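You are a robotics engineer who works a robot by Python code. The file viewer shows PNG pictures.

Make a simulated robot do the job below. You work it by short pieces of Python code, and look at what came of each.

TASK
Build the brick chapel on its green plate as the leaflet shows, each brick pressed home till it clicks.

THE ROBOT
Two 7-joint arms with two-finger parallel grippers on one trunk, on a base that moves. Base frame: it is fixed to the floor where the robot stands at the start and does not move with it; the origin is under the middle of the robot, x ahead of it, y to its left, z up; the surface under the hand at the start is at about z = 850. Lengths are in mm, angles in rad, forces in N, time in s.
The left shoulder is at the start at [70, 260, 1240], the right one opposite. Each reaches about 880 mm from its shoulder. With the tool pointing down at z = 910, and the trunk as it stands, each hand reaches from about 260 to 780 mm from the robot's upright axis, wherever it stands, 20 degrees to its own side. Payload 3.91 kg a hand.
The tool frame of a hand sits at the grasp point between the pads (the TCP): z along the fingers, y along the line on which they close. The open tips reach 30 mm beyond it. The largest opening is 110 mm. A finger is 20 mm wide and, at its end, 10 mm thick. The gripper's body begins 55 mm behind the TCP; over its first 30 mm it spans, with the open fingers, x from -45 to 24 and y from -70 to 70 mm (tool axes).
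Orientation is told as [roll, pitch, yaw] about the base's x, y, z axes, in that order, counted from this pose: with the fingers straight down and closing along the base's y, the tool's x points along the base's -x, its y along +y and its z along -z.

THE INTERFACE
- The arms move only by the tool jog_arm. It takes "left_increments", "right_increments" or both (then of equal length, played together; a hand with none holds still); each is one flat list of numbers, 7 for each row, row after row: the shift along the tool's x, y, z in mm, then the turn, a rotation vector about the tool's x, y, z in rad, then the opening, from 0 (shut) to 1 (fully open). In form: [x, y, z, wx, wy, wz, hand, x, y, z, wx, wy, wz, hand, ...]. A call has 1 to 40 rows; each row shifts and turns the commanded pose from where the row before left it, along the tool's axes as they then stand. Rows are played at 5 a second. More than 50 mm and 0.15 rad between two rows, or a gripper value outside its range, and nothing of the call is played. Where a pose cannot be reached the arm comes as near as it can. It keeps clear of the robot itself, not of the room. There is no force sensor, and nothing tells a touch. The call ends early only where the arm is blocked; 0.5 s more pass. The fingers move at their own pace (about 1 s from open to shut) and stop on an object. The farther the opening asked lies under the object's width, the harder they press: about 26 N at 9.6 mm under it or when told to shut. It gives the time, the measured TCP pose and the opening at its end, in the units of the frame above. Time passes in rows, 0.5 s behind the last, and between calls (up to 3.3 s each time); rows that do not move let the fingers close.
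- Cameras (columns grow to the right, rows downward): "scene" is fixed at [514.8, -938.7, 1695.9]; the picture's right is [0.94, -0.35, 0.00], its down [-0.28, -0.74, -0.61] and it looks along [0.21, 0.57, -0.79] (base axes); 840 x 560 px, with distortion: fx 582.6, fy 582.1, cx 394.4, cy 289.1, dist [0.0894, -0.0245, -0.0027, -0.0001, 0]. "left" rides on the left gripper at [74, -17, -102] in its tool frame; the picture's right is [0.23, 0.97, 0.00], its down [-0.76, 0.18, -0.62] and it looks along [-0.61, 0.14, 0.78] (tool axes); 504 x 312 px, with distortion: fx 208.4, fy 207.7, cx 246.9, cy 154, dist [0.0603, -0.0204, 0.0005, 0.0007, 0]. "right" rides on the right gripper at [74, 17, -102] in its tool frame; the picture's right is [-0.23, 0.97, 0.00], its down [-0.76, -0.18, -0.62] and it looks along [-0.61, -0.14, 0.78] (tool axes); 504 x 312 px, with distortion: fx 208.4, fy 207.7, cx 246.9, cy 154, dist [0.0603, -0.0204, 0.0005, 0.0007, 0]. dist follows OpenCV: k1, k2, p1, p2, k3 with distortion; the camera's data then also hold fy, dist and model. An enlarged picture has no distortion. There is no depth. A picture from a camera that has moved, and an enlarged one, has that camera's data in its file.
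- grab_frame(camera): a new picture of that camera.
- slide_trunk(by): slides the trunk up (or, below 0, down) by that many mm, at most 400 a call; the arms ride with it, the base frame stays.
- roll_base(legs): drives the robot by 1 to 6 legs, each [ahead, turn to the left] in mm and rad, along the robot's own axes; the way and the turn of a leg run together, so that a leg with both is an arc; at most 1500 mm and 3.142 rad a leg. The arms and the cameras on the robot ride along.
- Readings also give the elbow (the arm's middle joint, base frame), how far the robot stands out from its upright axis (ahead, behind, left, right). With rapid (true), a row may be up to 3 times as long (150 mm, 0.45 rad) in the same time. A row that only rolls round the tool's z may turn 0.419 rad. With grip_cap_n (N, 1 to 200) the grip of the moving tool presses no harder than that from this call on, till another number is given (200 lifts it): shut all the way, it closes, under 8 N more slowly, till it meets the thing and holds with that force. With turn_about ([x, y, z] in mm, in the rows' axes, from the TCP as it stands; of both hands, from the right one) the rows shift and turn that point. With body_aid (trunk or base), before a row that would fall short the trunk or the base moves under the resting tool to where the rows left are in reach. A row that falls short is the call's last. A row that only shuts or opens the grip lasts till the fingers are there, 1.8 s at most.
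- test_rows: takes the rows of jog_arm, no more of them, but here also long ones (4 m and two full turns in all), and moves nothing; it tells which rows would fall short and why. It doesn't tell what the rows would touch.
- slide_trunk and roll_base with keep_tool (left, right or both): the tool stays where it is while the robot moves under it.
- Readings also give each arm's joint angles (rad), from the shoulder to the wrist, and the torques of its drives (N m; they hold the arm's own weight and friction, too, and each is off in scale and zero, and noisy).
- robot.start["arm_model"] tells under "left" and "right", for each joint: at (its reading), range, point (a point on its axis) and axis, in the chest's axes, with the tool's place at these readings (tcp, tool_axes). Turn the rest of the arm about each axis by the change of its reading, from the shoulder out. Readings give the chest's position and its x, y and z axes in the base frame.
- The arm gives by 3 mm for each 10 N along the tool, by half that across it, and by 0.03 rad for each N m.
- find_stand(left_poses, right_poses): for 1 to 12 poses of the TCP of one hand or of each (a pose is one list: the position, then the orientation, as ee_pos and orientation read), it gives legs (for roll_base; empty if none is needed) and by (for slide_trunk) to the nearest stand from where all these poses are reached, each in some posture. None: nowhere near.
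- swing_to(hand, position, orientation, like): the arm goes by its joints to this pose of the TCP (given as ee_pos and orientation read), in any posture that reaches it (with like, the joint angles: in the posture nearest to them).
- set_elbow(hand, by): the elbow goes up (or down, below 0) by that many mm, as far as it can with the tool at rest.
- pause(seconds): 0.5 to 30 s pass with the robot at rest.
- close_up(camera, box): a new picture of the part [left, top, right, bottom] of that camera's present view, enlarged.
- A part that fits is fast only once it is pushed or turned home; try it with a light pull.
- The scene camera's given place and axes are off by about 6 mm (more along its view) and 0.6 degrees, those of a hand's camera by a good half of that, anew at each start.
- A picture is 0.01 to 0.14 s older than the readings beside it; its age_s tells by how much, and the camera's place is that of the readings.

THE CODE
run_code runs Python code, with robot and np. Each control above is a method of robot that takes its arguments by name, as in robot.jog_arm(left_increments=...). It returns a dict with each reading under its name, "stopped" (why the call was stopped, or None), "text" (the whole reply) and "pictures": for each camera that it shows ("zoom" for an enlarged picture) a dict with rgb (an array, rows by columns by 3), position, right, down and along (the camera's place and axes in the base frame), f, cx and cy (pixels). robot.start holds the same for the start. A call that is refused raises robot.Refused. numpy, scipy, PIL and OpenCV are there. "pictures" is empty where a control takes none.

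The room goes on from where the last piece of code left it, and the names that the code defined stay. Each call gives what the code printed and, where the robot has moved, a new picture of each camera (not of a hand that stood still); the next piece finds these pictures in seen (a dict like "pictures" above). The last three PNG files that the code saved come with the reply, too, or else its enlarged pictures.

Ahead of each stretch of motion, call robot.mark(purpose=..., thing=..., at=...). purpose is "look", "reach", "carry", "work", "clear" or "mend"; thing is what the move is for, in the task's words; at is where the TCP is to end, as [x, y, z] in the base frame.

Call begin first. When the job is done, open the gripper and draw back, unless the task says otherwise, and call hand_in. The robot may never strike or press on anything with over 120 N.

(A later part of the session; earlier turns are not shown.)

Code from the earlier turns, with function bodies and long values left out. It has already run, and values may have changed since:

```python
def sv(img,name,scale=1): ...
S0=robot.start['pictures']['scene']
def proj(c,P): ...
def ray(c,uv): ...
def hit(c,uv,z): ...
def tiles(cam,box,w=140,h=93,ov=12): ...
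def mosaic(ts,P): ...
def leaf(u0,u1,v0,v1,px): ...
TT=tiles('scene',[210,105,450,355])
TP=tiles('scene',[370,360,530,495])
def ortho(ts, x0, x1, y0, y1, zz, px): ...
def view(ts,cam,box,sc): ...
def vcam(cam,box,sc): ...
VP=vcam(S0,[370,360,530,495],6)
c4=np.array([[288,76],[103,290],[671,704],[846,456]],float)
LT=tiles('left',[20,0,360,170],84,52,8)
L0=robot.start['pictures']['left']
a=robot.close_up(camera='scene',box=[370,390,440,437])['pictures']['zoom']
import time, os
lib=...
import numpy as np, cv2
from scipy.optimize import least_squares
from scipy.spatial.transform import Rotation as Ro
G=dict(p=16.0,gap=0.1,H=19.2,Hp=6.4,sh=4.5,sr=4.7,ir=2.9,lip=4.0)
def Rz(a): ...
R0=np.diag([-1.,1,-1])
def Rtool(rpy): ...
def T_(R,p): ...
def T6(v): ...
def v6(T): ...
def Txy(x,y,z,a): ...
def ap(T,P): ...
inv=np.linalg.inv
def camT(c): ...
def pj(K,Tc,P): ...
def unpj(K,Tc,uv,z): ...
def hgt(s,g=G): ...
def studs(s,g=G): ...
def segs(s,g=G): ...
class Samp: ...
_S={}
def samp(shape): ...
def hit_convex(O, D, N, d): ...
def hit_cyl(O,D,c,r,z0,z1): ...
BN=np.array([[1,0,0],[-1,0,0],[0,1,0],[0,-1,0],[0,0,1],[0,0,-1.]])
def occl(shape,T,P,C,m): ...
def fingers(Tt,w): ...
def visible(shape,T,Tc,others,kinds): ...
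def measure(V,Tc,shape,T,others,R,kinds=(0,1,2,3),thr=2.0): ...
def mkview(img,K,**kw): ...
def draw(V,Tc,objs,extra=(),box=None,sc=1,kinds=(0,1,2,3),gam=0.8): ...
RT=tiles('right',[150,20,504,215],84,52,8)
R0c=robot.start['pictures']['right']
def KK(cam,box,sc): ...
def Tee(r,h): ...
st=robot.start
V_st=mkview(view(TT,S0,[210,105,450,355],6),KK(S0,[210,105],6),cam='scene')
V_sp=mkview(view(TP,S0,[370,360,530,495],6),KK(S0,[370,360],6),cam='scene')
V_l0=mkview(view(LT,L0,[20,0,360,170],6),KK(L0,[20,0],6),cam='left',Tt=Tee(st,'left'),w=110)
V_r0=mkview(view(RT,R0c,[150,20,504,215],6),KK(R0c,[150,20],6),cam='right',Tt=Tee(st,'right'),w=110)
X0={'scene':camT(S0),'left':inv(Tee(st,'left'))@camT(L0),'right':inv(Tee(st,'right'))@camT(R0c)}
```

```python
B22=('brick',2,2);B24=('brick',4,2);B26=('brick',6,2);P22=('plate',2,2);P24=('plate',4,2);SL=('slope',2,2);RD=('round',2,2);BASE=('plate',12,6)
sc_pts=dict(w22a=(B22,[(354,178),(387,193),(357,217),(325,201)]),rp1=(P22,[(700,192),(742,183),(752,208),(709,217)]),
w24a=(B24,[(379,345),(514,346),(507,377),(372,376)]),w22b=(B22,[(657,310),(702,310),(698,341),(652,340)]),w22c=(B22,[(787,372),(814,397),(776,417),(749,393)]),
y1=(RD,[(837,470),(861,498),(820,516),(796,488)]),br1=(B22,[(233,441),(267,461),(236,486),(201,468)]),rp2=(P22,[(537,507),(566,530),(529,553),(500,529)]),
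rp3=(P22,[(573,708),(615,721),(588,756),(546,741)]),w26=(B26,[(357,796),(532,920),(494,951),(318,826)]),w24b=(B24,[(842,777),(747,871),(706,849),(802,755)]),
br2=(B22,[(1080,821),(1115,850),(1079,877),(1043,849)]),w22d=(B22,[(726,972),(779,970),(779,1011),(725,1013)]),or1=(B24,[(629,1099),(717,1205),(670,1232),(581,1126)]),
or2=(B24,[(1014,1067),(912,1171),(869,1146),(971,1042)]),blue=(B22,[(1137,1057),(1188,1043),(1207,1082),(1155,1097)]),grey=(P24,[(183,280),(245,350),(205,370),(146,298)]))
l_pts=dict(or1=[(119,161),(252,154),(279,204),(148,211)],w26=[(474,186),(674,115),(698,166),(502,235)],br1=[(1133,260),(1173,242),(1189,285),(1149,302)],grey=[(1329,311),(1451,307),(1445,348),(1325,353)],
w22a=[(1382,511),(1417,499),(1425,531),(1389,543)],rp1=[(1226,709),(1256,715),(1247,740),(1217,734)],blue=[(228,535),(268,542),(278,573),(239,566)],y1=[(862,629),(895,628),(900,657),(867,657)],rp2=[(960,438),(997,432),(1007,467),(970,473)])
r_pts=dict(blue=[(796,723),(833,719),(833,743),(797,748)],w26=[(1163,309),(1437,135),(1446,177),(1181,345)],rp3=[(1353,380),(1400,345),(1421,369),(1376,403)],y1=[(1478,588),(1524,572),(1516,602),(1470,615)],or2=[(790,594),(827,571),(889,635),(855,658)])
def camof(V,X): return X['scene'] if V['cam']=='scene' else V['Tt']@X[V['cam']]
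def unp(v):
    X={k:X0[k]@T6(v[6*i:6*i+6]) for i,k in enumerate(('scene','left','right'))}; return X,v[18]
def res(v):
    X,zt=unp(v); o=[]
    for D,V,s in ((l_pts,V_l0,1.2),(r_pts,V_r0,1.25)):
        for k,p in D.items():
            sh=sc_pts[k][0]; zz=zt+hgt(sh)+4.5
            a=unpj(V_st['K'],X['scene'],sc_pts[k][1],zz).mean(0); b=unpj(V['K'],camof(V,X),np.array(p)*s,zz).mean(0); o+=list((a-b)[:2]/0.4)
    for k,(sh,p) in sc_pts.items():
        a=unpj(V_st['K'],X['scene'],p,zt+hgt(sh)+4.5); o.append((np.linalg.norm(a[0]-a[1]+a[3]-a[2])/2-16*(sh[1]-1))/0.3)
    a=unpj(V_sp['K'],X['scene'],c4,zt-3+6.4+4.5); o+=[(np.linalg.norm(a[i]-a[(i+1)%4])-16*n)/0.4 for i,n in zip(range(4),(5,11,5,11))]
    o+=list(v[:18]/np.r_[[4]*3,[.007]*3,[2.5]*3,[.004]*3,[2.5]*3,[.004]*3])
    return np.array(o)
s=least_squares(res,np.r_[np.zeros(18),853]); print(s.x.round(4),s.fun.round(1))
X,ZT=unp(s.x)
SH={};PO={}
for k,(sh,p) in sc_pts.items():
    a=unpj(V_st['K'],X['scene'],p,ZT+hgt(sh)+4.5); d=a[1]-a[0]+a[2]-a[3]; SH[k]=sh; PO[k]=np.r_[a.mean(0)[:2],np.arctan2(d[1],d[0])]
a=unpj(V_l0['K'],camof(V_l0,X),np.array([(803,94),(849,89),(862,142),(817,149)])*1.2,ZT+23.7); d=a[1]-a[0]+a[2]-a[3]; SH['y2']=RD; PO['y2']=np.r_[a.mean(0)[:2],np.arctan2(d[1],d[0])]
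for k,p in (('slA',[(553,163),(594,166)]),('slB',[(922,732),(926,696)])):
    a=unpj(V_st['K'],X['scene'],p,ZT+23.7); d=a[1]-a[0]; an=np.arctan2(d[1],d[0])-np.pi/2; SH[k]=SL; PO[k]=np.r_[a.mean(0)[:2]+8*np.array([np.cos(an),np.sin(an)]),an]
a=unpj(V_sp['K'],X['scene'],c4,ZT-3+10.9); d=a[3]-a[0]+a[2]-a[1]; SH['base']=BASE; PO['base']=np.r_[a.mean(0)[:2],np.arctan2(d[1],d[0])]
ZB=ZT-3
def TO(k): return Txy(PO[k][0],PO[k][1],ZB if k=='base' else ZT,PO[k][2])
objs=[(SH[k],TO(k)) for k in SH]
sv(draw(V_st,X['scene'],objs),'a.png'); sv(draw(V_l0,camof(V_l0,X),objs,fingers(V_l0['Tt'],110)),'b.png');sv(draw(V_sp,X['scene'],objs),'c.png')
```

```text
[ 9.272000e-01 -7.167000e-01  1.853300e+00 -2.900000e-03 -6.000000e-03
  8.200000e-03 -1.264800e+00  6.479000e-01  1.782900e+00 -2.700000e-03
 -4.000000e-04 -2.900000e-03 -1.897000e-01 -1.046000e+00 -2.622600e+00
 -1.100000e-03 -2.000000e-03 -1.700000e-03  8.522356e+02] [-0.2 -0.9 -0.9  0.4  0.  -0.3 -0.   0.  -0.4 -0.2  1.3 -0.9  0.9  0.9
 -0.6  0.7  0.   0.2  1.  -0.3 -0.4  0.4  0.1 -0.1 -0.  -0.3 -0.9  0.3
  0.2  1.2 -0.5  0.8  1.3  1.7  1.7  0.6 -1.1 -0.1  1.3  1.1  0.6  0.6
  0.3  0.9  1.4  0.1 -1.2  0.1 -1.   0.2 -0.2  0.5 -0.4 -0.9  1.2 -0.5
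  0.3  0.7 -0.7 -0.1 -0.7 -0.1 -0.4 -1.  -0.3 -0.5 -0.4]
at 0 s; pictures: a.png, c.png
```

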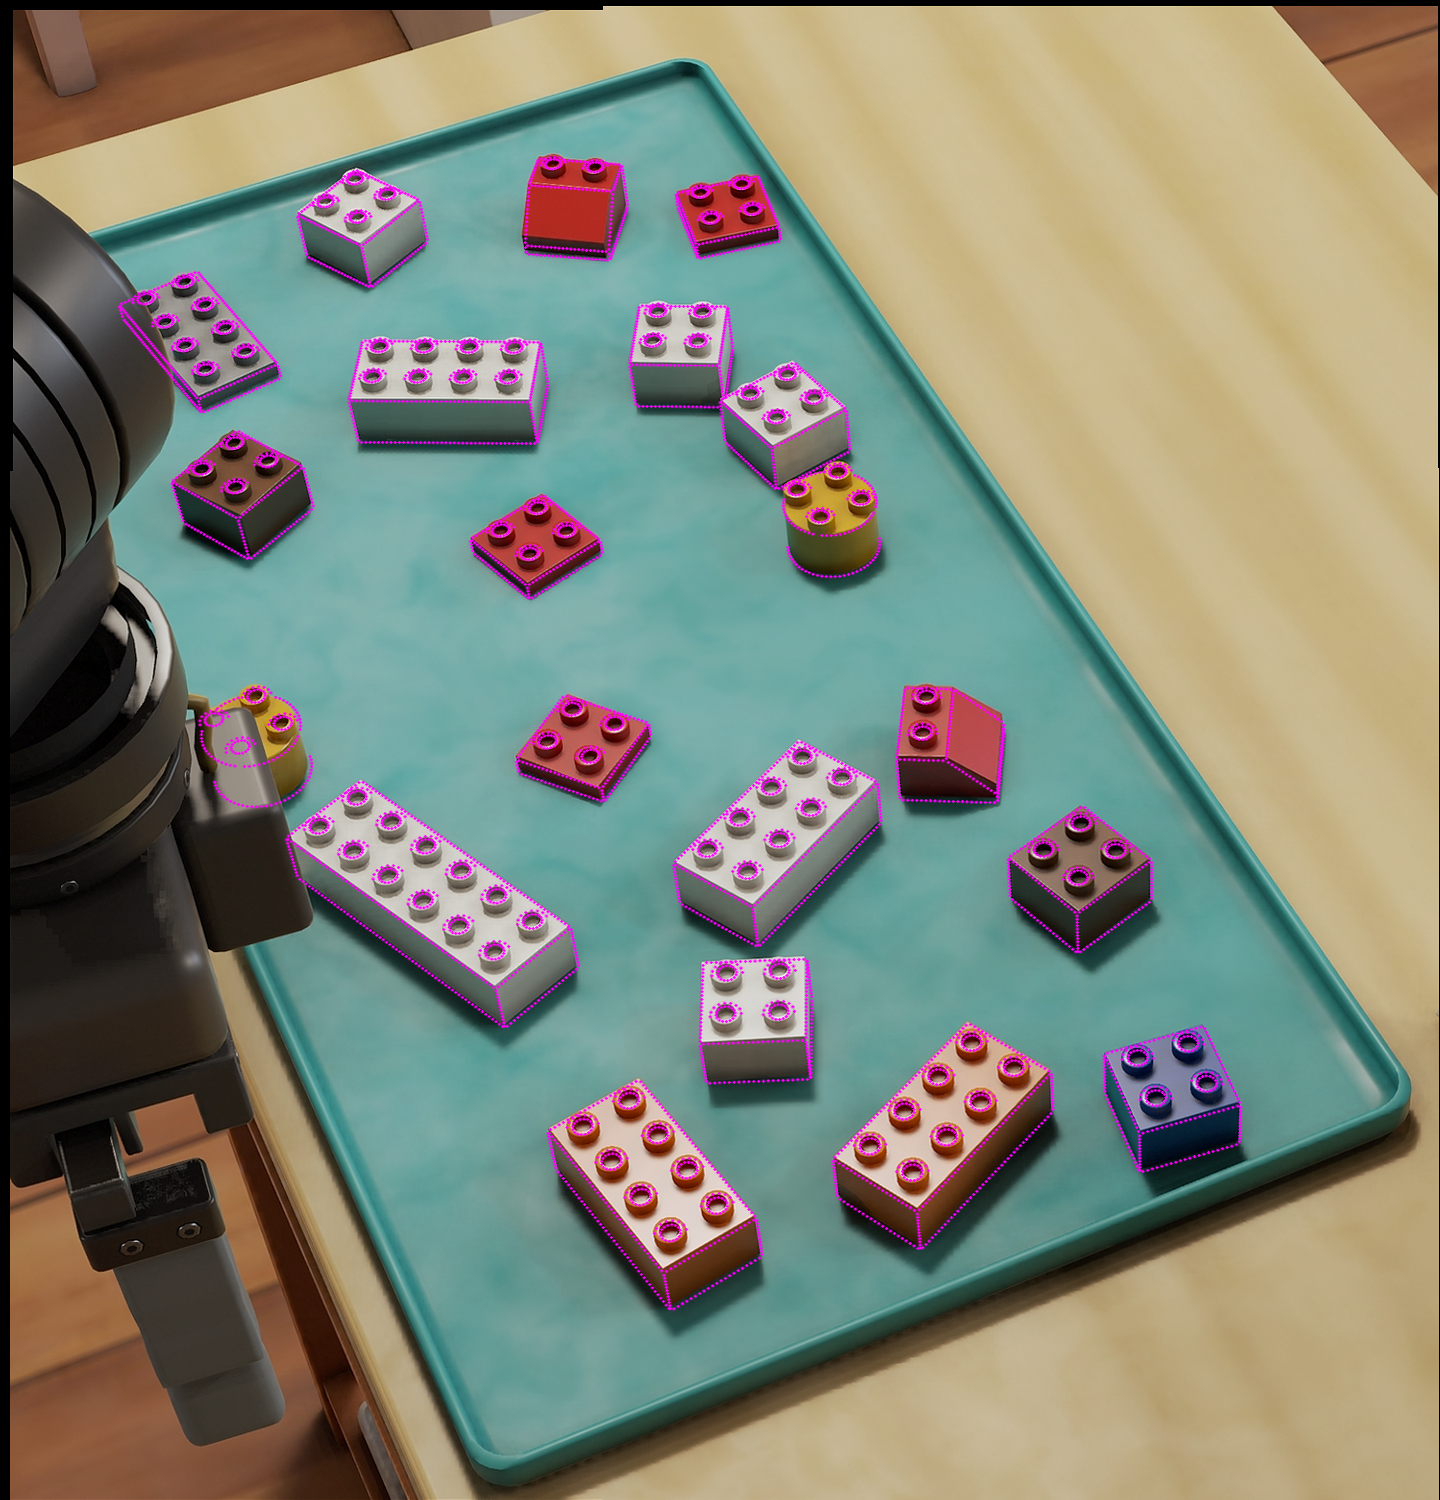

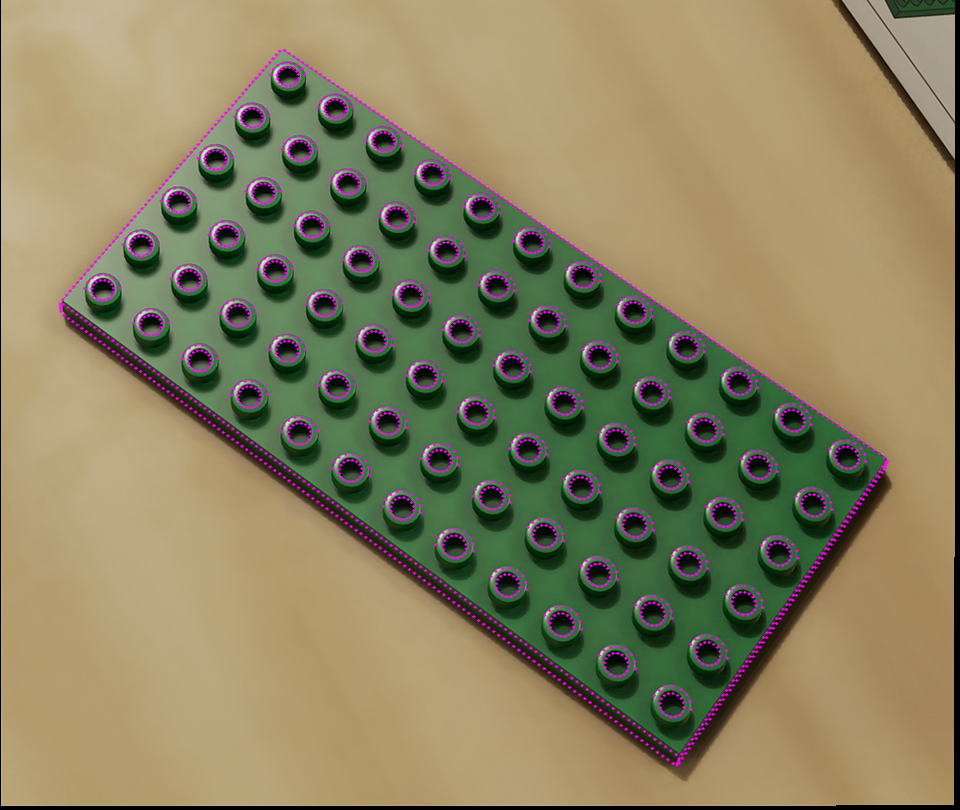

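```python
lib2=r'''
def gn(par,blocks,priors,iters=4,c=1.0,free=None,cov=False):
    """par: dict name->array; blocks: list of (fn(par)->res, names, robust); priors: name->(mean,sigma)"""
    names=[n for n in par if (free is None or n in free)]; off={};N=0
    for n in names: off[n]=N;N+=len(par[n])
    for it in range(iters):
        H=np.eye(N)*1e-6;b=np.zeros(N)
        for fn,dep,rob in blocks:
            dep=[d for d in dep if d in off]
            if not dep: continue
            r=fn(par)
            if len(r)==0: continue
            J=[];ix=[]
            for d in dep:
                for i in range(len(par[d])):
                    o=par[d][i];par[d][i]=o+1e-5;J.append((fn(par)-r)/1e-5);par[d][i]=o;ix.append(off[d]+i)
            J=np.array(J); w=(rob/(1+(r/c)**2)) if rob is not None else np.ones(len(r))
            H[np.ix_(ix,ix)]+=(J*w)@J.T;b[ix]+=(J*w)@r
        for n,(m,s) in priors.items():
            if n in off:
                i=np.arange(len(par[n]))+off[n]; H[i,i]+=1/np.asarray(s,float)**2; b[i]+=(par[n]-m)/np.asarray(s,float)**2
        d=-np.linalg.solve(H,b)
        for n in names: par[n]=par[n]+d[off[n]:off[n]+len(par[n])]
    if cov:
        Cv=np.sqrt(np.diag(np.linalg.inv(H))); return {n:Cv[off[n]:off[n]+len(par[n])] for n in names}
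GK=['p','gap','H','Hp','sh','sr','ir','lip','idz','odz']
def eblock(V,shape,camf,objf,dep,par,others,R,kinds=(0,1,2,3),wt=0.3):
    idx,uv,n,w=measure(V,camf(par),shape,objf(par),others,R,kinds); S=samp(shape); P0=S.P[idx]
    def fn(p):
        P=S.pts(dict(zip(GK,p['G'])))[idx] if 'G' in dep else P0
        return ((pj(V['K'],camf(p),ap(objf(p),P))-uv)*n).sum(1)
    fn.kind=S.kind[idx]; fn.uv=uv
    return (fn,dep,w*w*wt)
'''
open('lib2.py','w').write(lib2); exec(lib2)
G.update(idz=0.3,odz=0.8)
par={k:PO[k].copy() for k in SH}
par.update(scene=s.x[:6].copy(),left=s.x[6:12].copy(),right=s.x[12:18].copy(),zt=np.array([ZT]),zb=np.array([ZB]),G=np.array([G[k] for k in GK]))
pri=dict(scene=(0,[4,4,6]+[.007]*3),left=(0,[2.5]*3+[.004]*3),right=(0,[2.5]*3+[.004]*3),G=(par['G'].copy(),[0.002]+[1]*9))
def mkcam(V):
    c=V['cam']
    return (lambda p:X0[c]@T6(p[c])) if c=='scene' else (lambda p:V['Tt']@X0[c]@T6(p[c]))
def mkobj(k): return lambda p:Txy(p[k][0],p[k][1],p['zb' if k=='base' else 'zt'][0],p[k][2])
V_st['mask'][:, :0]=0
m=np.ones(V_st['mask'].shape,np.uint8); cv2.fillPoly(m,[np.array([(0,170),(100,240),(165,330),(180,420),(115,540),(170,610),(200,690),(255,705),(320,900),(310,935),(250,950),(0,950)])],0)
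V_st['mask']=np.minimum(V_st['mask'],np.minimum(cv2.distanceTransform(m,cv2.DIST_L2,3),250).astype(np.uint8))
t0=time.time()
for R,c in ((6,2),(4,1.2),(3,0.8),(2.5,0.6)):
    bl=[];tags=[]
    for V in (V_st,V_sp,V_l0,V_r0):
        ex=fingers(V['Tt'],110) if V['cam']!='scene' else []
        for k in SH:
            oth=[(SH[j],mkobj(j)(par)) for j in SH if j!=k]+ex
            b=eblock(V,SH[k],mkcam(V),mkobj(k),[V['cam'],k,'zb' if k=='base' else 'zt','G'],par,oth,R)
            if len(b[2])>10: bl.append(b);tags.append((V['cam'],k))
    sd=gn(par,bl,pri,3,c,cov=True)
    G.update(dict(zip(GK,par['G']))); _S.clear()
    print(R,{k:round(G[k],2) for k in GK},par['zt'],par['zb'],np.median(np.abs(np.concatenate([b[0](par) for b in bl]))),time.time()-t0)
for k in ('scene','left','right'): print(k,par[k].round(4),sd[k].round(4))
print(sd['zt'],sd['zb'])
objs=[(SH[k],mkobj(k)(par)) for k in SH]
sv(draw(V_st,mkcam(V_st)(par),objs,box=[500,660,1260,1320],sc=2),'a.png'); sv(draw(V_l0,mkcam(V_l0)(par),objs,fingers(V_l0['Tt'],110),box=[900,0,2000,950],sc=1.5),'b.png')
for k in SH: print(k,par[k][:2].round(1),np.degrees(par[k][2]).round(1))
```

```text
6 {'p': np.float64(16.0), 'gap': np.float64(0.3), 'H': np.float64(19.64), 'Hp': np.float64(7.02), 'sh': np.float64(3.73), 'sr': np.float64(4.47), 'ir': np.float64(3.14), 'lip': np.float64(1.9), 'idz': np.float64(0.33), 'odz': np.float64(1.54)} [852.61858915] [847.25592596] 0.93552493204038 0.9337265491485596
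4 {'p': np.float64(16.0), 'gap': np.float64(0.27), 'H': np.float64(19.02), 'Hp': np.float64(6.26), 'sh': np.float64(4.25), 'sr': np.float64(4.45), 'ir': np.float64(3.06), 'lip': np.float64(0.92), 'idz': np.float64(0.53), 'odz': np.float64(0.81)} [853.14735858] [847.79379263] 0.43459762947388236 1.7720649242401123
3 {'p': np.float64(16.0), 'gap': np.float64(0.26), 'H': np.float64(18.9), 'Hp': np.float64(6.06), 'sh': np.float64(4.17), 'sr': np.float64(4.69), 'ir': np.float64(2.9), 'lip': np.float64(0.84), 'idz': np.float64(0.02), 'odz': np.float64(1.41)} [853.14614326] [847.82158479] 0.29248978126809305 2.626527786254883
2.5 {'p': np.float64(16.0), 'gap': np.float64(0.26), 'H': np.float64(18.9), 'Hp': np.float64(6.04), 'sh': np.float64(4.5), 'sr': np.float64(4.58), 'ir': np.float64(2.9), 'lip': np.float64(1.04), 'idz': np.float64(0.32), 'odz': np.float64(0.78)} [853.11409951] [847.80063416] 0.23265664354771134 3.436990261077881
scene [ 3.5827e+00  2.2243e+00  2.2140e+00  6.0000e-04 -7.1000e-03  8.3000e-03] [2.0730e+00 1.7579e+00 1.7744e+00 4.0000e-04 1.5000e-03 1.9000e-03]
left [-0.7368  1.8325  1.0457 -0.0031  0.0023 -0.0023] [1.6702e+00 1.7455e+00 1.7280e+00 8.0000e-04 1.5000e-03 1.8000e-03]
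right [ 3.7340e-01 -2.4342e+00 -2.5998e+00 -4.5000e-03 -2.7000e-03 -4.0000e-04] [1.6547e+00 1.6538e+00 1.6654e+00 6.0000e-04 1.5000e-03 1.8000e-03]
[1.68580269] [1.68900775]
w22a [623.5 147.5] -56.7
rp1 [754.2 111.5] -3.7
w24a [631.1  46. ] -21.9
w22b [713.8  34.2] -22.7
w22c [737.4 -14.7] -71.5
y1 [737.1 -69.1] -77.6
br1 [550.7  20.2] -53.6
rp2 [640.1 -35.3] -66.5
rp3 [ 629.8 -134.1] -47.8
w26 [ 566.4 -186.9] -61.2
w24b [ 676.  -202.5] -145.5
br2 [ 760.  -252.1] -66.2
w22d [ 647.6 -269.8] -17.1
or1 [ 600.3 -321.3] -74.2
or2 [ 687.  -331.9] -147.5
blue [ 755.1 -343.8] -1.0
grey [553.3 114.6] -74.4
y2 [ 528.2 -102.1] 109.2
slA [699.3 129.1] -120.0
slB [ 741.2 -181.6] -22.6
base [ 722.9 -607. ] -59.2
at 0 s; pictures: a.png, b.png
```

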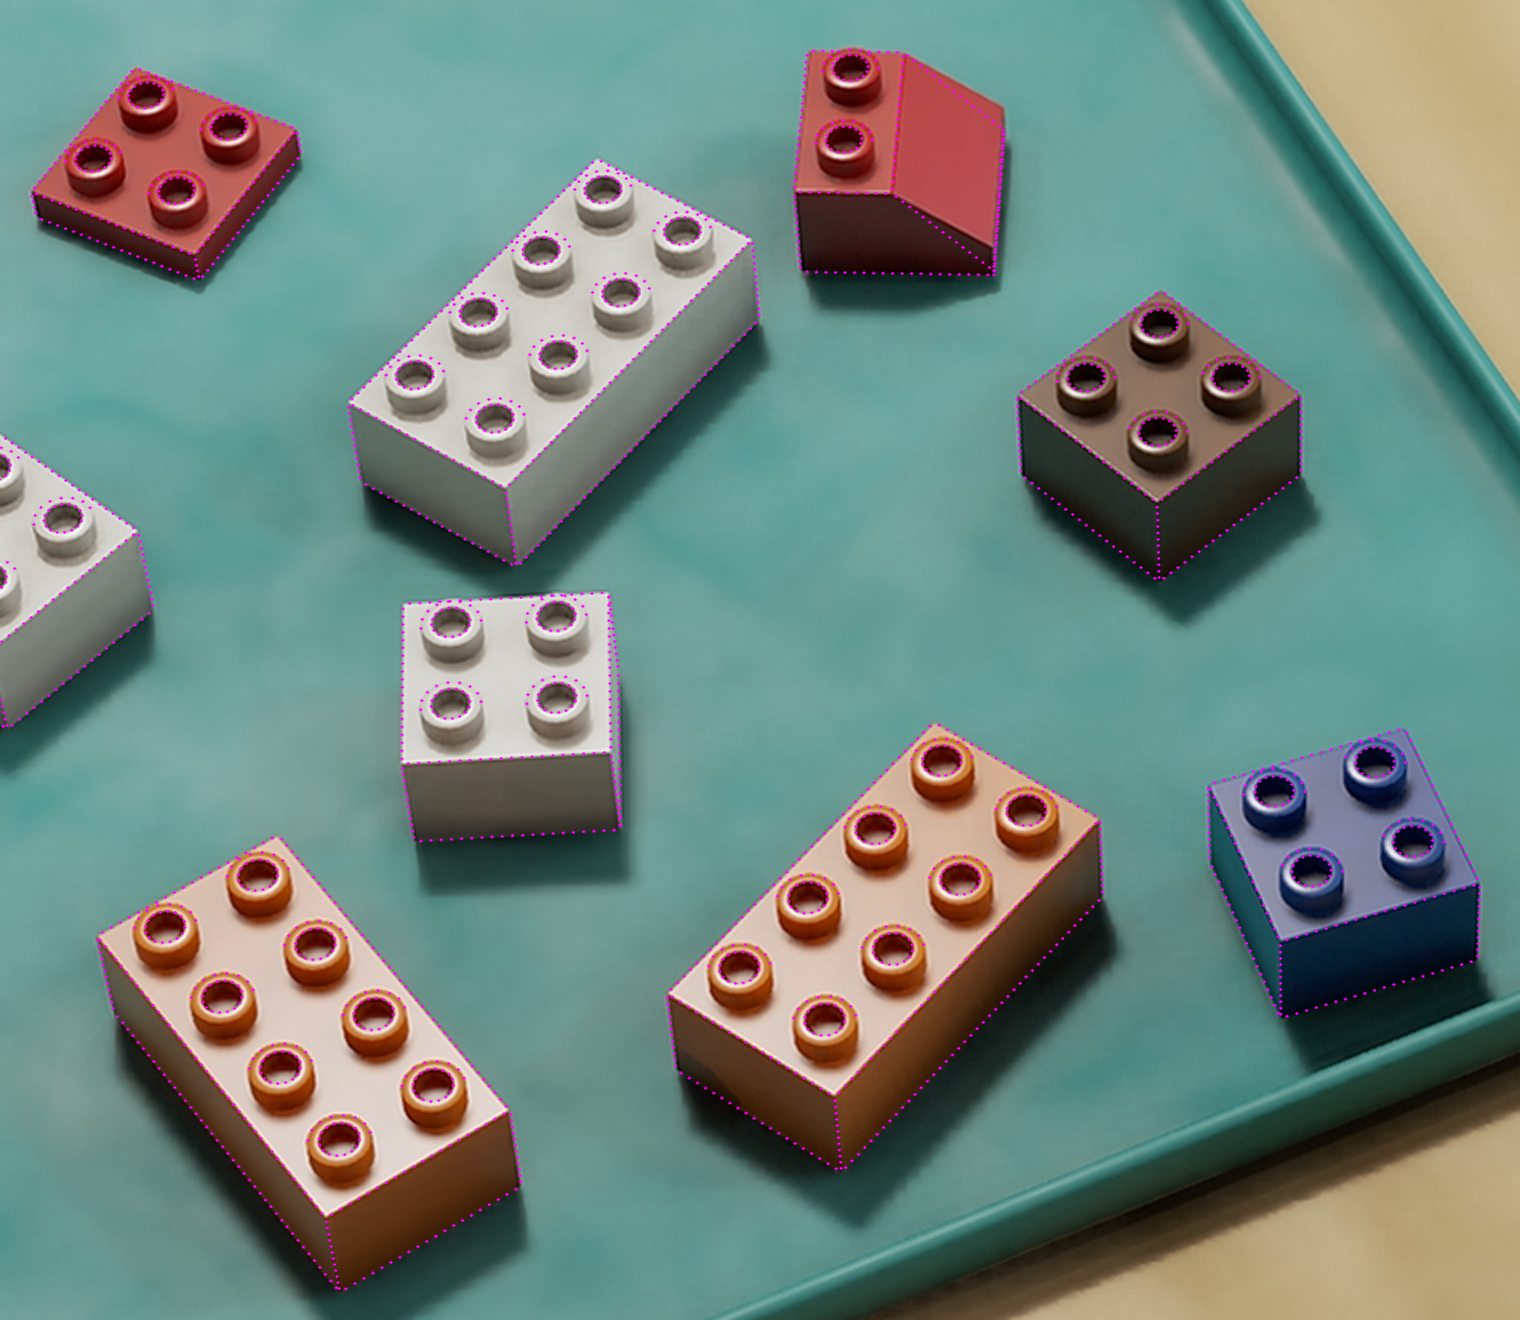

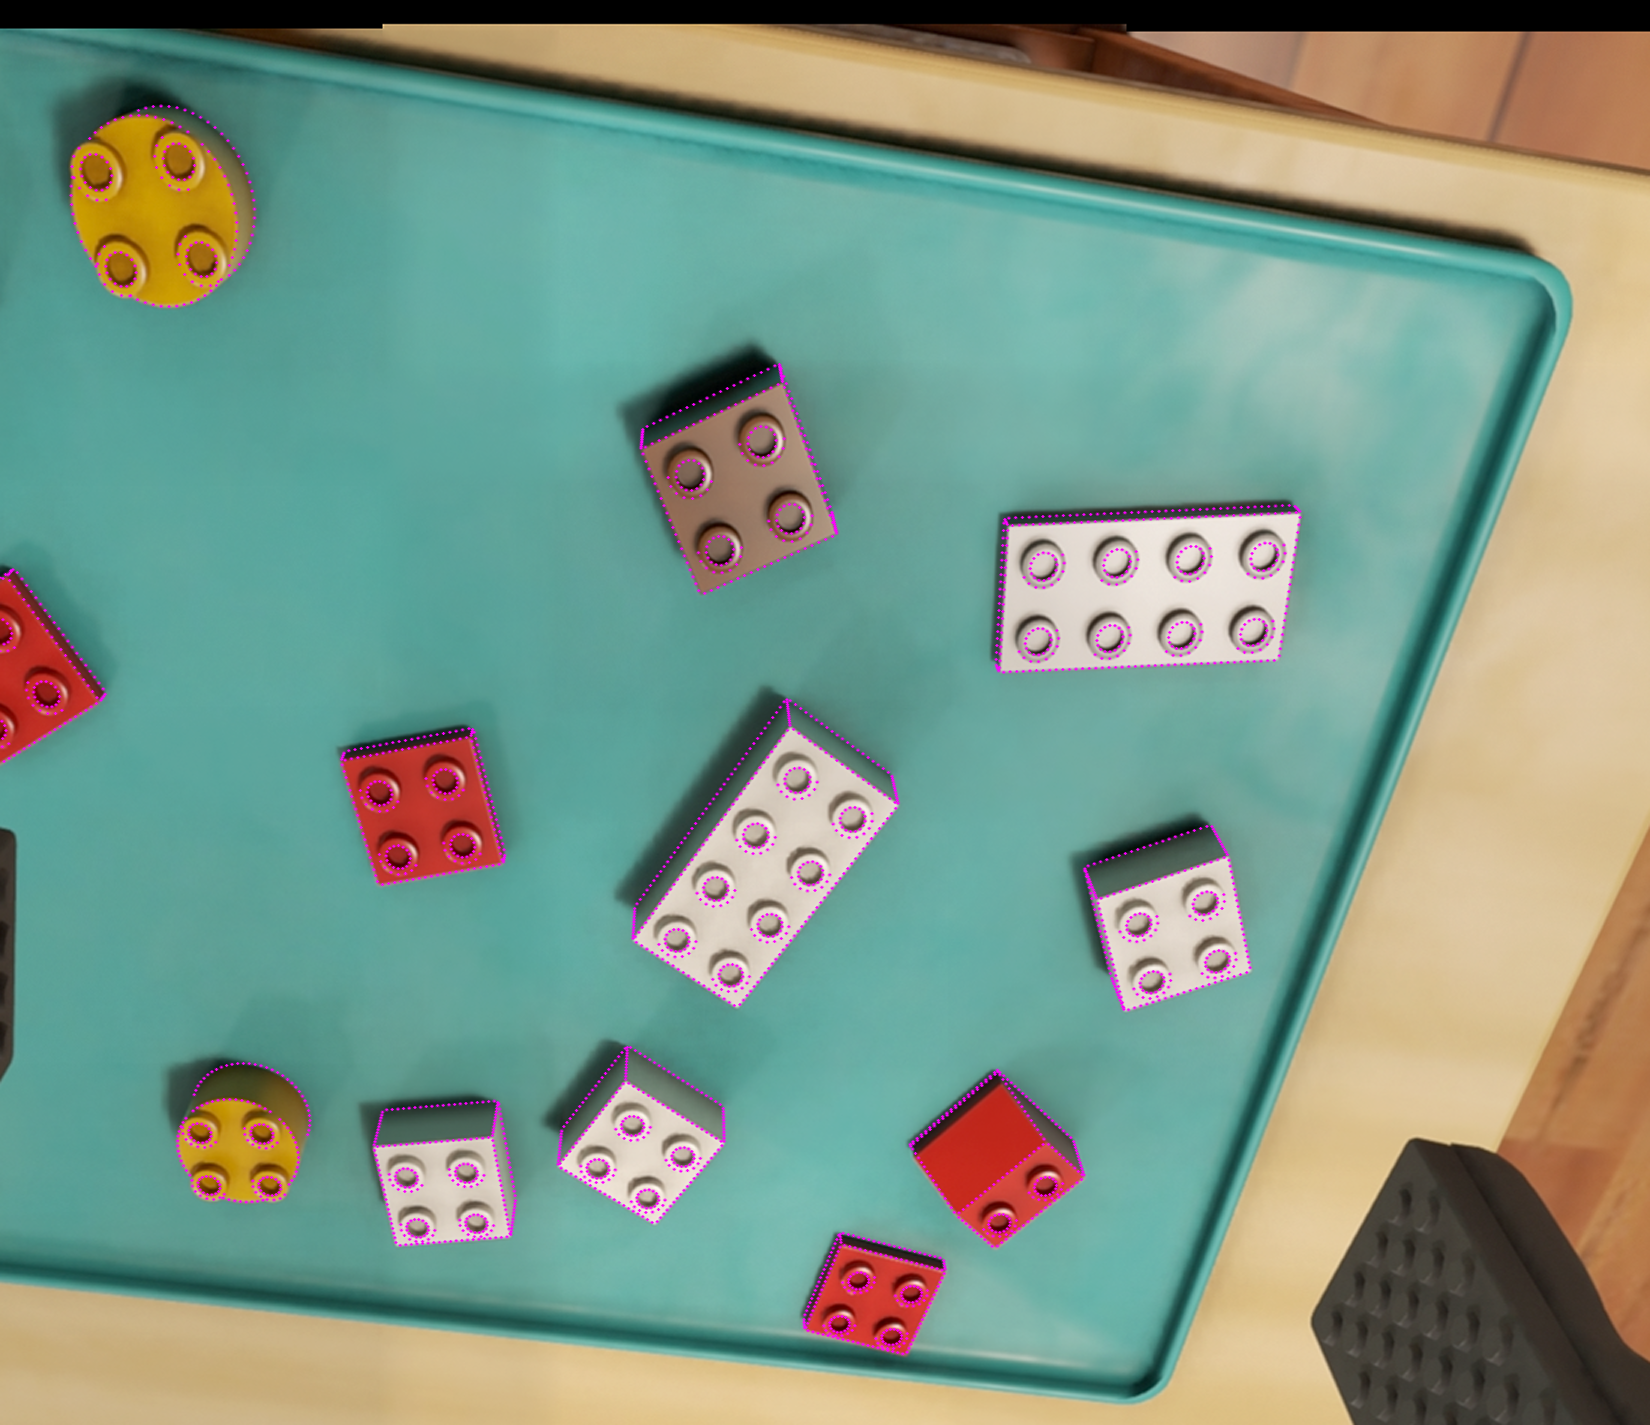

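```python
G['lip']=6.0; _S.clear()
AM=robot.start['arm_model']
def fk(h,q,pts=False):
    m=AM[h]; T=np.eye(4); P=[]
    for i in range(7):
        a=np.array(m['axis'][i]);a=a/np.linalg.norm(a);p=np.array(m['point'][i]); P.append(ap(T,p))
        R=Ro.from_rotvec(a*(q[i]-m['at'][i])).as_matrix(); T=T@T_(R,p-R@p)
    T=T@T_(Ro.from_matrix(np.array(m['tool_axes']).T).as_matrix(),m['tcp'])
    return (T,np.array(P)) if pts else T
def ik(h,Tg,q0):
    rg=np.array(AM[h]['range']); mid=rg.mean(1); hw=(rg[:,1]-rg[:,0])/2
    def f(q):
        e=v6(inv(Tg)@fk(h,q)); return np.r_[e[:3],e[3:]*300,0.5*((q-mid)/hw)**3,0.2*(q-q0)]
    s=least_squares(f,np.clip(q0,rg[:,0]+.01,rg[:,1]-.01),bounds=(rg[:,0],rg[:,1])); return s.x,np.linalg.norm(s.fun[:6])
def pose(x,y,z,yaw): return T_(Rtool([0,0,yaw]),[x,y,z])
D=np.radians
tg=[('grey',553,115,885,106),('rp1',754,111,885,176),('slA',699,129,890,240),('y2',528,-102,890,109),('or1',600,-321,890,106),('blue',755,-344,890,89),('plL',690,-552,895,121),('plR',756,-662,895,121),('plRhi',756,-662,1030,121),('farhi',754,111,1000,176)]
q0=np.array(st['right_joint angles'])
for bx,by,hd,zz in ((170,0,20,1240),(170,-60,20,1240),(160,-100,25,1240),(170,-150,10,1240),(170,-60,20,1150)):
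    Tc=Txy(bx,by,zz,D(hd)); print(bx,by,hd,zz)
    for n,x,y,z_,yw in tg:
        q,e=ik('right',inv(Tc)@pose(x,y,z_,D(yw)),np.r_[q0[:6],0]); print('  ',n,q.round(2),round(e,1),ap(Tc,fk('right',q,True)[1][3]).round())
print(robot.find_stand(right_poses=[[x,y,z_,0,0,D(yw)] for n,x,y,z_,yw in tg])['text'])
sv(robot.close_up(camera='scene',box=[0,280,380,560])['pictures']['zoom']['rgb'],'a.png')
```

```text
170 0 20 1240
   grey [-1.15  2.57  0.88  2.33 -0.69 -0.06  1.68] 194.7 [ 679. -289. 1356.]
   rp1 [-1.15  2.57  0.81  1.95 -0.67  0.09  0.17] 181.6 [ 680. -290. 1355.]
   slA [-1.15  2.57  0.85  2.06 -0.69  0.05 -0.86] 188.2 [ 679. -290. 1356.]
   y2 [-1.15  2.57  0.56  2.51 -0.68 -0.31  1.59] 64.5 [ 680. -295. 1349.]
   or1 [-0.89  2.05  0.12  2.33 -0.74 -0.28  0.96] 0.0 [ 586. -482. 1328.]
   blue [-1.03  2.18  0.26  1.79 -0.69  0.14  1.05] 0.0 [ 623. -437. 1330.]
   plL [-0.36  1.84 -0.41  1.59 -0.78  0.24 -0.08] 0.0 [ 505. -547. 1313.]
   plR [-1.11  1.96 -0.14  0.95 -0.4   0.76 -0.07] 0.0 [ 575. -504. 1275.]
   plRhi [-0.62  2.05 -0.38  1.   -0.77  0.85 -0.31] 0.0 [ 553. -500. 1358.]
   farhi [-1.15  2.57  1.08  1.91 -0.94  0.19  0.2 ] 138.6 [ 678. -287. 1362.]
170 -60 20 1240
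   grey [-1.15  2.57  0.93  2.3  -0.67 -0.03  1.68] 237.6 [ 679. -348. 1358.]
   rp1 [-1.15  2.57  0.86  1.96 -0.65  0.08  0.19] 225.4 [ 679. -350. 1356.]
   slA [-1.15  2.57  0.9   2.05 -0.66  0.06 -0.85] 232.9 [ 679. -349. 1357.]
   y2 [-1.15  2.57  0.7   2.49 -0.72 -0.22  1.65] 97.8 [ 680. -352. 1352.]
   or1 [-1.07  2.25  0.28  2.38 -0.69 -0.33  1.19] 0.0 [ 638. -474. 1332.]
   blue [-1.1   2.28  0.36  1.84 -0.69  0.1   1.2 ] 0.0 [ 646. -460. 1331.]
   plL [-0.45  1.84 -0.24  1.75 -0.84  0.13  0.07] 0.0 [ 514. -601. 1312.]
   plR [-0.93  1.94 -0.06  1.18 -0.63  0.54 -0.12] 0.0 [ 565. -569. 1296.]
   plRhi [-0.46  2.06 -0.32  1.26 -0.87  0.66 -0.22] 0.0 [ 536. -563. 1380.]
   farhi [-1.15  2.57  1.1   1.91 -0.88  0.18  0.22] 184.5 [ 678. -346. 1362.]
160 -100 25 1240
   grey [-1.15  2.57  0.92  2.26 -0.67 -0.01  1.73] 236.3 [ 692. -343. 1358.]
   rp1 [-1.15  2.57  0.84  1.91 -0.65  0.1   0.24] 219.7 [ 693. -344. 1355.]
   slA [-1.15  2.57  0.88  2.   -0.66  0.07 -0.8 ] 228.3 [ 692. -344. 1357.]
   y2 [-1.15  2.57  0.71  2.46 -0.72 -0.2   1.72] 99.7 [ 694. -347. 1352.]
   or1 [-1.08  2.26  0.28  2.41 -0.69 -0.36  1.31] 0.0 [ 665. -467. 1331.]
   blue [-1.07  2.25  0.33  1.88 -0.7   0.07  1.28] 0.0 [ 663. -470. 1333.]
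   plL [-0.28  1.88 -0.5   1.85 -0.75  0.09  0.18] 0.0 [ 536. -615. 1329.]
   plR [-0.62  1.82 -0.2   1.29 -0.8   0.4  -0.17] 0.0 [ 556. -609. 1292.]
   plRhi [-0.22  2.05 -0.53  1.39 -0.87  0.59 -0.14] 0.0 [ 534. -591. 1392.]
   farhi [-1.15  2.57  1.08  1.86 -0.88  0.19  0.26] 178.6 [ 691. -341. 1362.]
170 -150 10 1240
   grey [-1.15  2.57  1.03  2.31 -0.59 -0.    1.56] 363.4 [ 621. -521. 1360.]
   rp1 [-1.15  2.57  0.98  2.04 -0.57  0.06  0.13] 367.9 [ 621. -522. 1359.]
   slA [-1.15  2.57  1.    2.11 -0.58  0.05 -0.93] 373.3 [ 621. -521. 1360.]
   y2 [-1.15  2.57  0.9   2.41 -0.7  -0.08  1.51] 198.4 [ 621. -523. 1357.]
   or1 [-1.15  2.57  0.6   2.28 -0.71 -0.15  1.35] 42.8 [ 621. -529. 1350.]
   blue [-1.15  2.57  0.57  1.84 -0.67  0.14  1.35] 52.4 [ 621. -529. 1349.]
   plL [-1.05  2.25  0.31  1.84 -0.69  0.11  0.42] 0.0 [ 557. -639. 1336.]
   plR [-1.14  2.25  0.22  1.37 -0.61  0.43  0.15] 0.0 [ 564. -638. 1315.]
   plRhi [-0.78  2.26  0.19  1.44 -0.9   0.55  0.04] 0.0 [ 526. -644. 1392.]
   farhi [-1.15  2.57  1.16  2.   -0.71  0.14  0.17] 331.3 [ 620. -520. 1364.]
170 -60 20 1150
   grey [-1.15  2.57  1.15  2.3  -0.84  0.08  1.79] 203.5 [ 677. -346. 1274.]
   rp1 [-1.15  2.57  1.04  1.93 -0.83  0.16  0.22] 191.3 [ 678. -347. 1271.]
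   slA [-1.15  2.57  1.09  2.03 -0.83  0.14 -0.8 ] 199.7 [ 678. -346. 1272.]
   y2 [-1.15  2.57  1.07  2.51 -1.01  0.01  1.87] 60.0 [ 678. -347. 1272.]
   or1 [-0.71  2.23  0.27  2.5  -0.86 -0.1   1.29] 0.0 [ 592. -497. 1311.]
   blue [-0.84  2.25  0.37  1.92 -0.88  0.22  1.21] 0.0 [ 614. -480. 1293.]
   plL [-0.18  2.02 -0.43  1.84 -0.86  0.28  0.12] 0.0 [ 494. -587. 1296.]
   plR [-0.56  2.   -0.24  1.24 -0.84  0.59 -0.21] 0.0 [ 542. -571. 1261.]
   plRhi [-0.37  2.21 -0.42  1.22 -0.93  0.84 -0.27] 0.0 [ 528. -537. 1342.]
   farhi [-1.15  2.57  1.3   1.87 -1.08  0.26  0.22] 170.0 [ 676. -345. 1278.]
legs: [[0.0, -0.464], [167.7, 0.0], [0.0, 0.988]]
by: 0.0
at 0 s; pictures: scene, a.png
```

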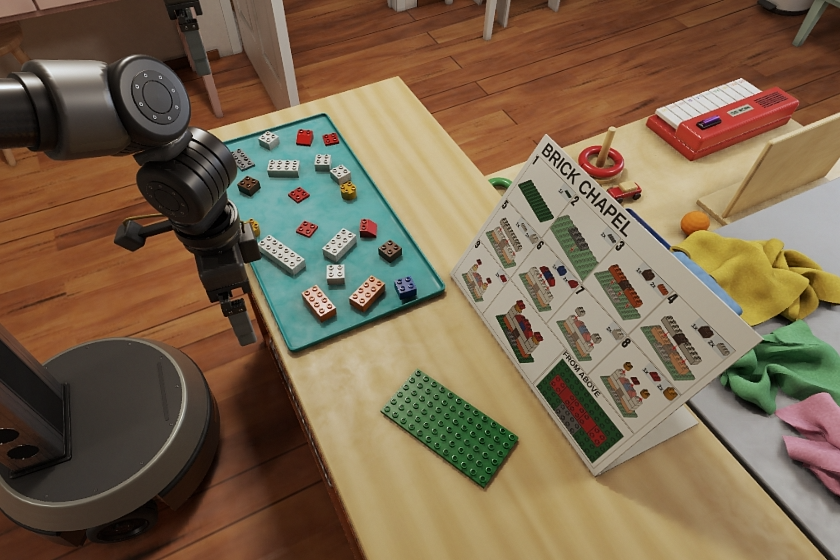

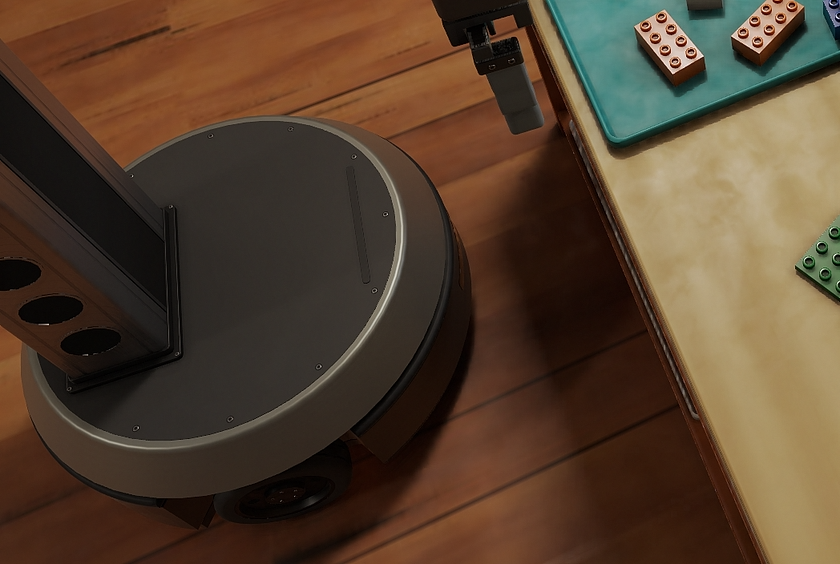

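```python
def rowsto(Ta,Tb,g,n=1):
    # straight line, even turn; rows in the tool's own axes
    rv=Ro.from_matrix(Ta[:3,:3].T@Tb[:3,:3]).as_rotvec(); out=[];T=Ta.copy()
    for i in range(1,n+1):
        Tn=T_(Ta[:3,:3]@Ro.from_rotvec(rv*i/n).as_matrix(),Ta[:3,3]+(Tb[:3,3]-Ta[:3,3])*i/n); out+=list(v6(inv(T)@Tn))+[g];T=Tn
    return out
def trial(h,bx,by,hd,seq,dz=0):
    Tb=Txy(bx,by,dz,D(hd)); T=Tee(st,h); rows=[]
    for x,y,z_,yw in seq:
        Tn=inv(Tb)@pose(x,y,z_,D(yw)); rows+=rowsto(T,Tn,0.5); T=Tn
    return robot.test_rows(**{h+'_increments':[float(a) for a in rows]})
r=trial('left',170,-480,-30,[(553,115,950,106),(553,115,885,106),(690,-552,950,121),(756,-662,895,121),(754,111,885,176),(756,-662,1030,121),(600,-321,890,106)])
print(r['text'],r.keys())
r=trial('right',170,0,55,[(553,115,950,106),(553,115,885,106),(690,-552,950,121),(756,-662,895,121),(754,111,885,176),(756,-662,1030,121),(600,-321,890,106)])
print(r['text'])
for h,sts in (('left',((170,-480,-30,1240),(170,-400,-45,1240),(170,-550,-15,1240),(160,-400,-45,1150),(150,-350,-60,1240))),('right',((170,0,55,1240),(150,-100,60,1240),(150,-130,70,1240)))):
  for bx,by,hd,zz in sts:
    q0=np.array(st[h+'_joint angles'])
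    Tc=Txy(bx,by,zz,D(hd)); print(h,bx,by,hd,zz)
    for n,x,y,z_,yw in tg:
        q,e=ik(h,inv(Tc)@pose(x,y,z_,D(yw)),np.r_[q0[:6],0]); print('  ',n,q.round(2),round(e,1),ap(Tc,fk(h,q,True)[1][3]).round())
```

```text
left hand would fall short: row 1, 2, 3 (row 1: joint 3, 4 at its end (1 is at the shoulder); short by 569.0 mm and 1.518 rad; another posture of the arm reaches the last pose; with body_aid the robot looks for a place from which the rows are in reach) dict_keys(['stopped', 'text', 'left hand would fall short', 'pictures'])
right hand would fall short: row 1, 2, 3, 4, 5 (row 1: joint 2, 4 at its end (1 is at the shoulder); short by 55.0 mm and 0.157 rad; another posture of the arm reaches the last pose; with body_aid the robot looks for a place from which the rows are in reach)
left 170 -480 -30 1240
   grey [ 0.5   2.05 -1.84  1.8  -0.25  0.19 -2.52] 0.0 [ 468.   52. 1366.]
   rp1 [ 1.17  1.67 -1.67  1.13 -1.12  0.25 -1.61] 0.0 [ 543.   44. 1240.]
   slA [ 1.04  1.82 -1.68  1.32 -0.99  0.27 -0.43] 0.0 [ 498.   63. 1270.]
   y2 [ 1.03  1.96 -1.79  2.47 -0.91 -0.4  -1.94] 0.0 [ 452.   75. 1294.]
   or1 [ 1.71  1.01 -2.27  2.51 -1.14 -0.4  -0.95] 0.0 [ 707. -135. 1252.]
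   blue [ 1.75  0.99 -2.19  1.95 -1.1  -0.07 -1.72] 0.0 [ 709. -141. 1264.]
   plL [ 1.75  0.41 -2.17  1.87 -1.02  0.   -0.66] 0.0 [ 732. -357. 1285.]
   plR [ 1.7   0.14 -2.19  1.29 -1.01  0.28 -0.88] 0.0 [ 701. -455. 1269.]
   plRhi [ 1.99  0.14 -2.23  1.41 -1.04  0.5  -0.81] 0.0 [ 681. -440. 1376.]
   farhi [ 0.15  1.96 -0.91  1.33 -0.92  0.54 -1.39] 0.0 [ 541.   22. 1362.]
left 170 -400 -45 1240
   grey [ 0.24  1.97 -2.33  1.94  0.46  0.06 -2.35] 0.0 [ 620.   23. 1358.]
   rp1 [ 0.93  2.   -1.88  1.49 -0.68  0.31 -1.26] 0.0 [ 578.   65. 1311.]
   slA [ 1.02  2.13 -1.98  1.6  -0.68  0.26 -0.21] 0.0 [ 530.   83. 1321.]
   y2 [ 0.34  1.96 -1.93  2.51 -0.   -0.55 -2.16] 17.1 [ 624.   25. 1348.]
   or1 [ 1.83  1.02 -2.57  2.51 -0.93 -0.47 -0.82] 23.3 [ 775. -194. 1269.]
   blue [ 1.74  1.22 -2.15  2.09 -1.18 -0.15 -1.55] 0.0 [ 758. -130. 1250.]
   plL [ 1.75  0.58 -2.18  1.94 -1.04 -0.04 -0.52] 0.0 [ 767. -366. 1281.]
   plR [ 1.7   0.34 -2.19  1.36 -1.02  0.24 -0.77] 0.0 [ 733. -451. 1270.]
   plRhi [ 2.    0.34 -2.26  1.47 -1.08  0.46 -0.71] 0.0 [ 716. -433. 1375.]
   farhi [ 0.72  2.18 -1.53  1.58 -0.85  0.44 -1.28] 0.0 [ 546.   55. 1386.]
left 170 -550 -15 1240
   grey [ 0.74  1.81 -1.43  1.54 -0.9   0.2  -2.79] 0.0 [ 366.   55. 1287.]
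   rp1 [ 1.56  1.13 -2.33  0.61 -1.05  0.6  -1.73] 0.0 [ 565.  -41. 1216.]
   slA [ 1.6   1.35 -2.12  0.84 -1.17  0.34 -0.71] 0.0 [ 504.    7. 1227.]
   y2 [ 1.22  1.72 -1.66  2.28 -1.19 -0.24 -2.03] 0.0 [ 380.   56. 1246.]
   or1 [ 1.73  0.89 -2.21  2.33 -1.11 -0.27 -1.26] 0.0 [ 625. -113. 1262.]
   blue [ 1.75  0.73 -2.21  1.74 -1.03  0.05 -1.92] 0.0 [ 653. -168. 1274.]
   plL [ 1.74  0.23 -2.17  1.75 -1.    0.07 -0.85] 0.0 [ 680. -352. 1286.]
   plR [ 1.67 -0.08 -2.2   1.13 -1.02  0.35 -1.06] 0.0 [ 653. -467. 1261.]
   plRhi [ 1.97 -0.07 -2.22  1.27 -1.03  0.57 -0.98] 0.0 [ 633. -457. 1369.]
   farhi [ 1.97  1.13 -2.53  0.64 -1.33  0.57 -1.88] 0.0 [ 558.  -37. 1285.]
left 160 -400 -45 1150
   grey [ 0.2   2.25 -2.19  2.03  0.3   0.23 -2.4 ] 0.0 [ 571.   -3. 1360.]
   rp1 [ 0.75  2.12 -1.58  1.54 -0.84  0.42 -1.28] 0.0 [ 549.   57. 1276.]
   slA [ 0.86  2.25 -1.69  1.65 -0.84  0.37 -0.22] 0.0 [ 501.   73. 1286.]
   y2 [ 0.11  2.3  -1.72  2.51 -0.   -0.14 -2.12] 48.3 [ 587.  -29. 1376.]
   or1 [ 2.25  1.1  -2.57  2.51 -1.1  -0.02 -0.84] 53.5 [ 741. -147. 1246.]
   blue [ 2.13  1.23 -2.28  2.16 -1.33  0.05 -1.5 ] 0.0 [ 737. -116. 1212.]
   plL [ 1.98  0.6  -2.2   2.   -1.08  0.15 -0.48] 0.0 [ 746. -346. 1265.]
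   plR [ 1.9   0.34 -2.24  1.42 -1.06  0.39 -0.75] 0.0 [ 716. -439. 1250.]
   plRhi [ 2.18  0.29 -2.33  1.4  -1.11  0.66 -0.77] 0.0 [ 678. -426. 1343.]
   farhi [ 0.53  2.3  -1.34  1.55 -0.9   0.63 -1.3 ] 0.0 [ 531.   26. 1351.]
left 150 -350 -60 1240
   grey [ 0.99  2.48 -2.57  1.91 -0.18  0.11 -2.57] 0.0 [ 495.   64. 1375.]
   rp1 [ 1.    2.18 -2.23  1.49 -0.44  0.39 -1.16] 0.0 [ 603.   34. 1330.]
   slA [ 1.06  2.31 -2.28  1.58 -0.47  0.33 -0.14] 0.0 [ 557.   56. 1340.]
   y2 [ 0.84  2.16 -2.5   2.51 -0.   -0.54 -2.23] 11.2 [ 610.   22. 1353.]
   or1 [ 1.88  1.4  -2.57  2.51 -1.06 -0.46 -0.86] 32.1 [ 773. -169. 1240.]
   blue [ 1.54  1.55 -1.88  2.13 -1.27 -0.18 -1.57] 0.0 [ 755. -122. 1229.]
   plL [ 1.76  0.89 -2.18  1.99 -1.1  -0.08 -0.5 ] 0.0 [ 779. -365. 1270.]
   plR [ 1.72  0.65 -2.19  1.44 -1.05  0.18 -0.75] 0.0 [ 749. -450. 1268.]
   plRhi [ 2.05  0.63 -2.3   1.54 -1.15  0.39 -0.7 ] 0.0 [ 734. -431. 1368.]
   farhi [ 0.66  2.33 -1.98  1.6  -0.4   0.55 -1.11] 0.0 [ 586.    3. 1422.]
right 170 0 55 1240
   grey [-1.15  2.57  0.49  2.49 -0.65 -0.34  2.2 ] 47.1 [ 758.   50. 1348.]
   rp1 [-1.12  2.33  0.4   2.01 -0.69 -0.03  0.45] 0.0 [ 787.  -35. 1332.]
   slA [-1.15  2.42  0.47  2.13 -0.72 -0.11 -0.48] 0.0 [ 7.790e+02 -1.000e+00  1.334e+03]
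   y2 [-1.15  1.92 -0.24  2.51 -0.2  -0.66  1.12] 82.4 [ 788. -194. 1263.]
   or1 [-0.43  1.93 -1.8   2.34  0.67 -0.29  0.36] 0.0 [ 743. -272. 1337.]
   blue [-0.12  2.04 -1.59  1.93  0.14  0.11  0.98] 0.0 [ 721. -280. 1382.]
   plL [ 1.2   2.33 -2.2   1.42 -0.69  0.37 -0.41] 0.0 [ 527. -450. 1312.]
   plR [ 1.53  2.05 -2.57  0.56 -0.81  0.81 -0.73] 18.0 [ 611. -421. 1221.]
   plRhi [ 0.99  2.08 -2.38  0.67 -0.55  1.12 -0.46] 0.0 [ 614. -412. 1313.]
   farhi [-0.79  2.29  0.43  2.12 -0.91  0.17  0.49] 0.0 [ 767.  -84. 1401.]
right 150 -100 60 1240
   grey [-1.15  2.57  0.58  2.3  -0.69 -0.17  2.22] 46.5 [ 731.    2. 1349.]
   rp1 [-1.15  2.45  0.37  1.8  -0.61  0.13  0.52] 0.0 [ 753.  -38. 1336.]
   slA [-1.15  2.54  0.41  1.92 -0.62  0.06 -0.43] 0.0 [ 737.   -8. 1344.]
   y2 [-1.15  2.39 -0.06  2.51 -0.23 -0.49  1.7 ] 70.1 [ 767.  -70. 1324.]
   or1 [-0.32  1.97 -1.64  2.48  0.43 -0.46  0.54] 0.0 [ 740. -320. 1352.]
   blue [-0.1   2.06 -1.45  2.03 -0.01  0.02  1.12] 0.0 [ 721. -328. 1389.]
   plL [ 0.98  2.32 -2.25  1.71 -0.42  0.26 -0.09] 0.0 [ 560. -498. 1357.]
   plR [ 1.4   2.2  -2.26  0.92 -0.91  0.55 -0.62] 0.0 [ 585. -506. 1256.]
   plRhi [ 0.93  2.3  -2.01  1.1  -0.84  0.76 -0.49] 0.0 [ 575. -487. 1366.]
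   farhi [-0.9   2.36  0.5   1.89 -0.91  0.28  0.5 ] 0.0 [ 749.  -92. 1394.]
right 150 -130 70 1240
   grey [-1.15  2.57  0.44  2.31 -0.63 -0.24  2.34] 15.3 [ 707.   69. 1347.]
   rp1 [-1.07  2.24  0.3   1.86 -0.67  0.08  0.51] 0.0 [ 769.  -41. 1331.]
   slA [-1.1   2.32  0.37  1.98 -0.69  0.01 -0.44] 0.0 [ 757.  -11. 1336.]
   y2 [-1.15  2.13 -0.13  2.51 -0.26 -0.58  1.63] 75.4 [ 787.  -83. 1292.]
   or1 [-0.5   1.82 -1.85  2.48  0.87 -0.42  0.4 ] 0.0 [ 778. -259. 1301.]
   blue [-0.25  2.01 -1.74  2.03  0.4   0.01  1.17] 0.0 [ 761. -248. 1371.]
   plL [-0.97  1.49 -1.94  1.54  1.34 -0.04  0.64] 0.0 [ 752. -333. 1216.]
   plR [ 1.49  2.37 -2.29  0.79 -1.01  0.56 -0.76] 0.0 [ 593. -490. 1240.]
   plRhi [ 1.08  2.44 -2.15  1.   -0.94  0.77 -0.61] 0.0 [ 582. -477. 1352.]
   farhi [-0.72  2.21  0.29  1.96 -0.91  0.24  0.52] 0.0 [ 759.  -90. 1396.]
at 0 s; pictures: scene
```

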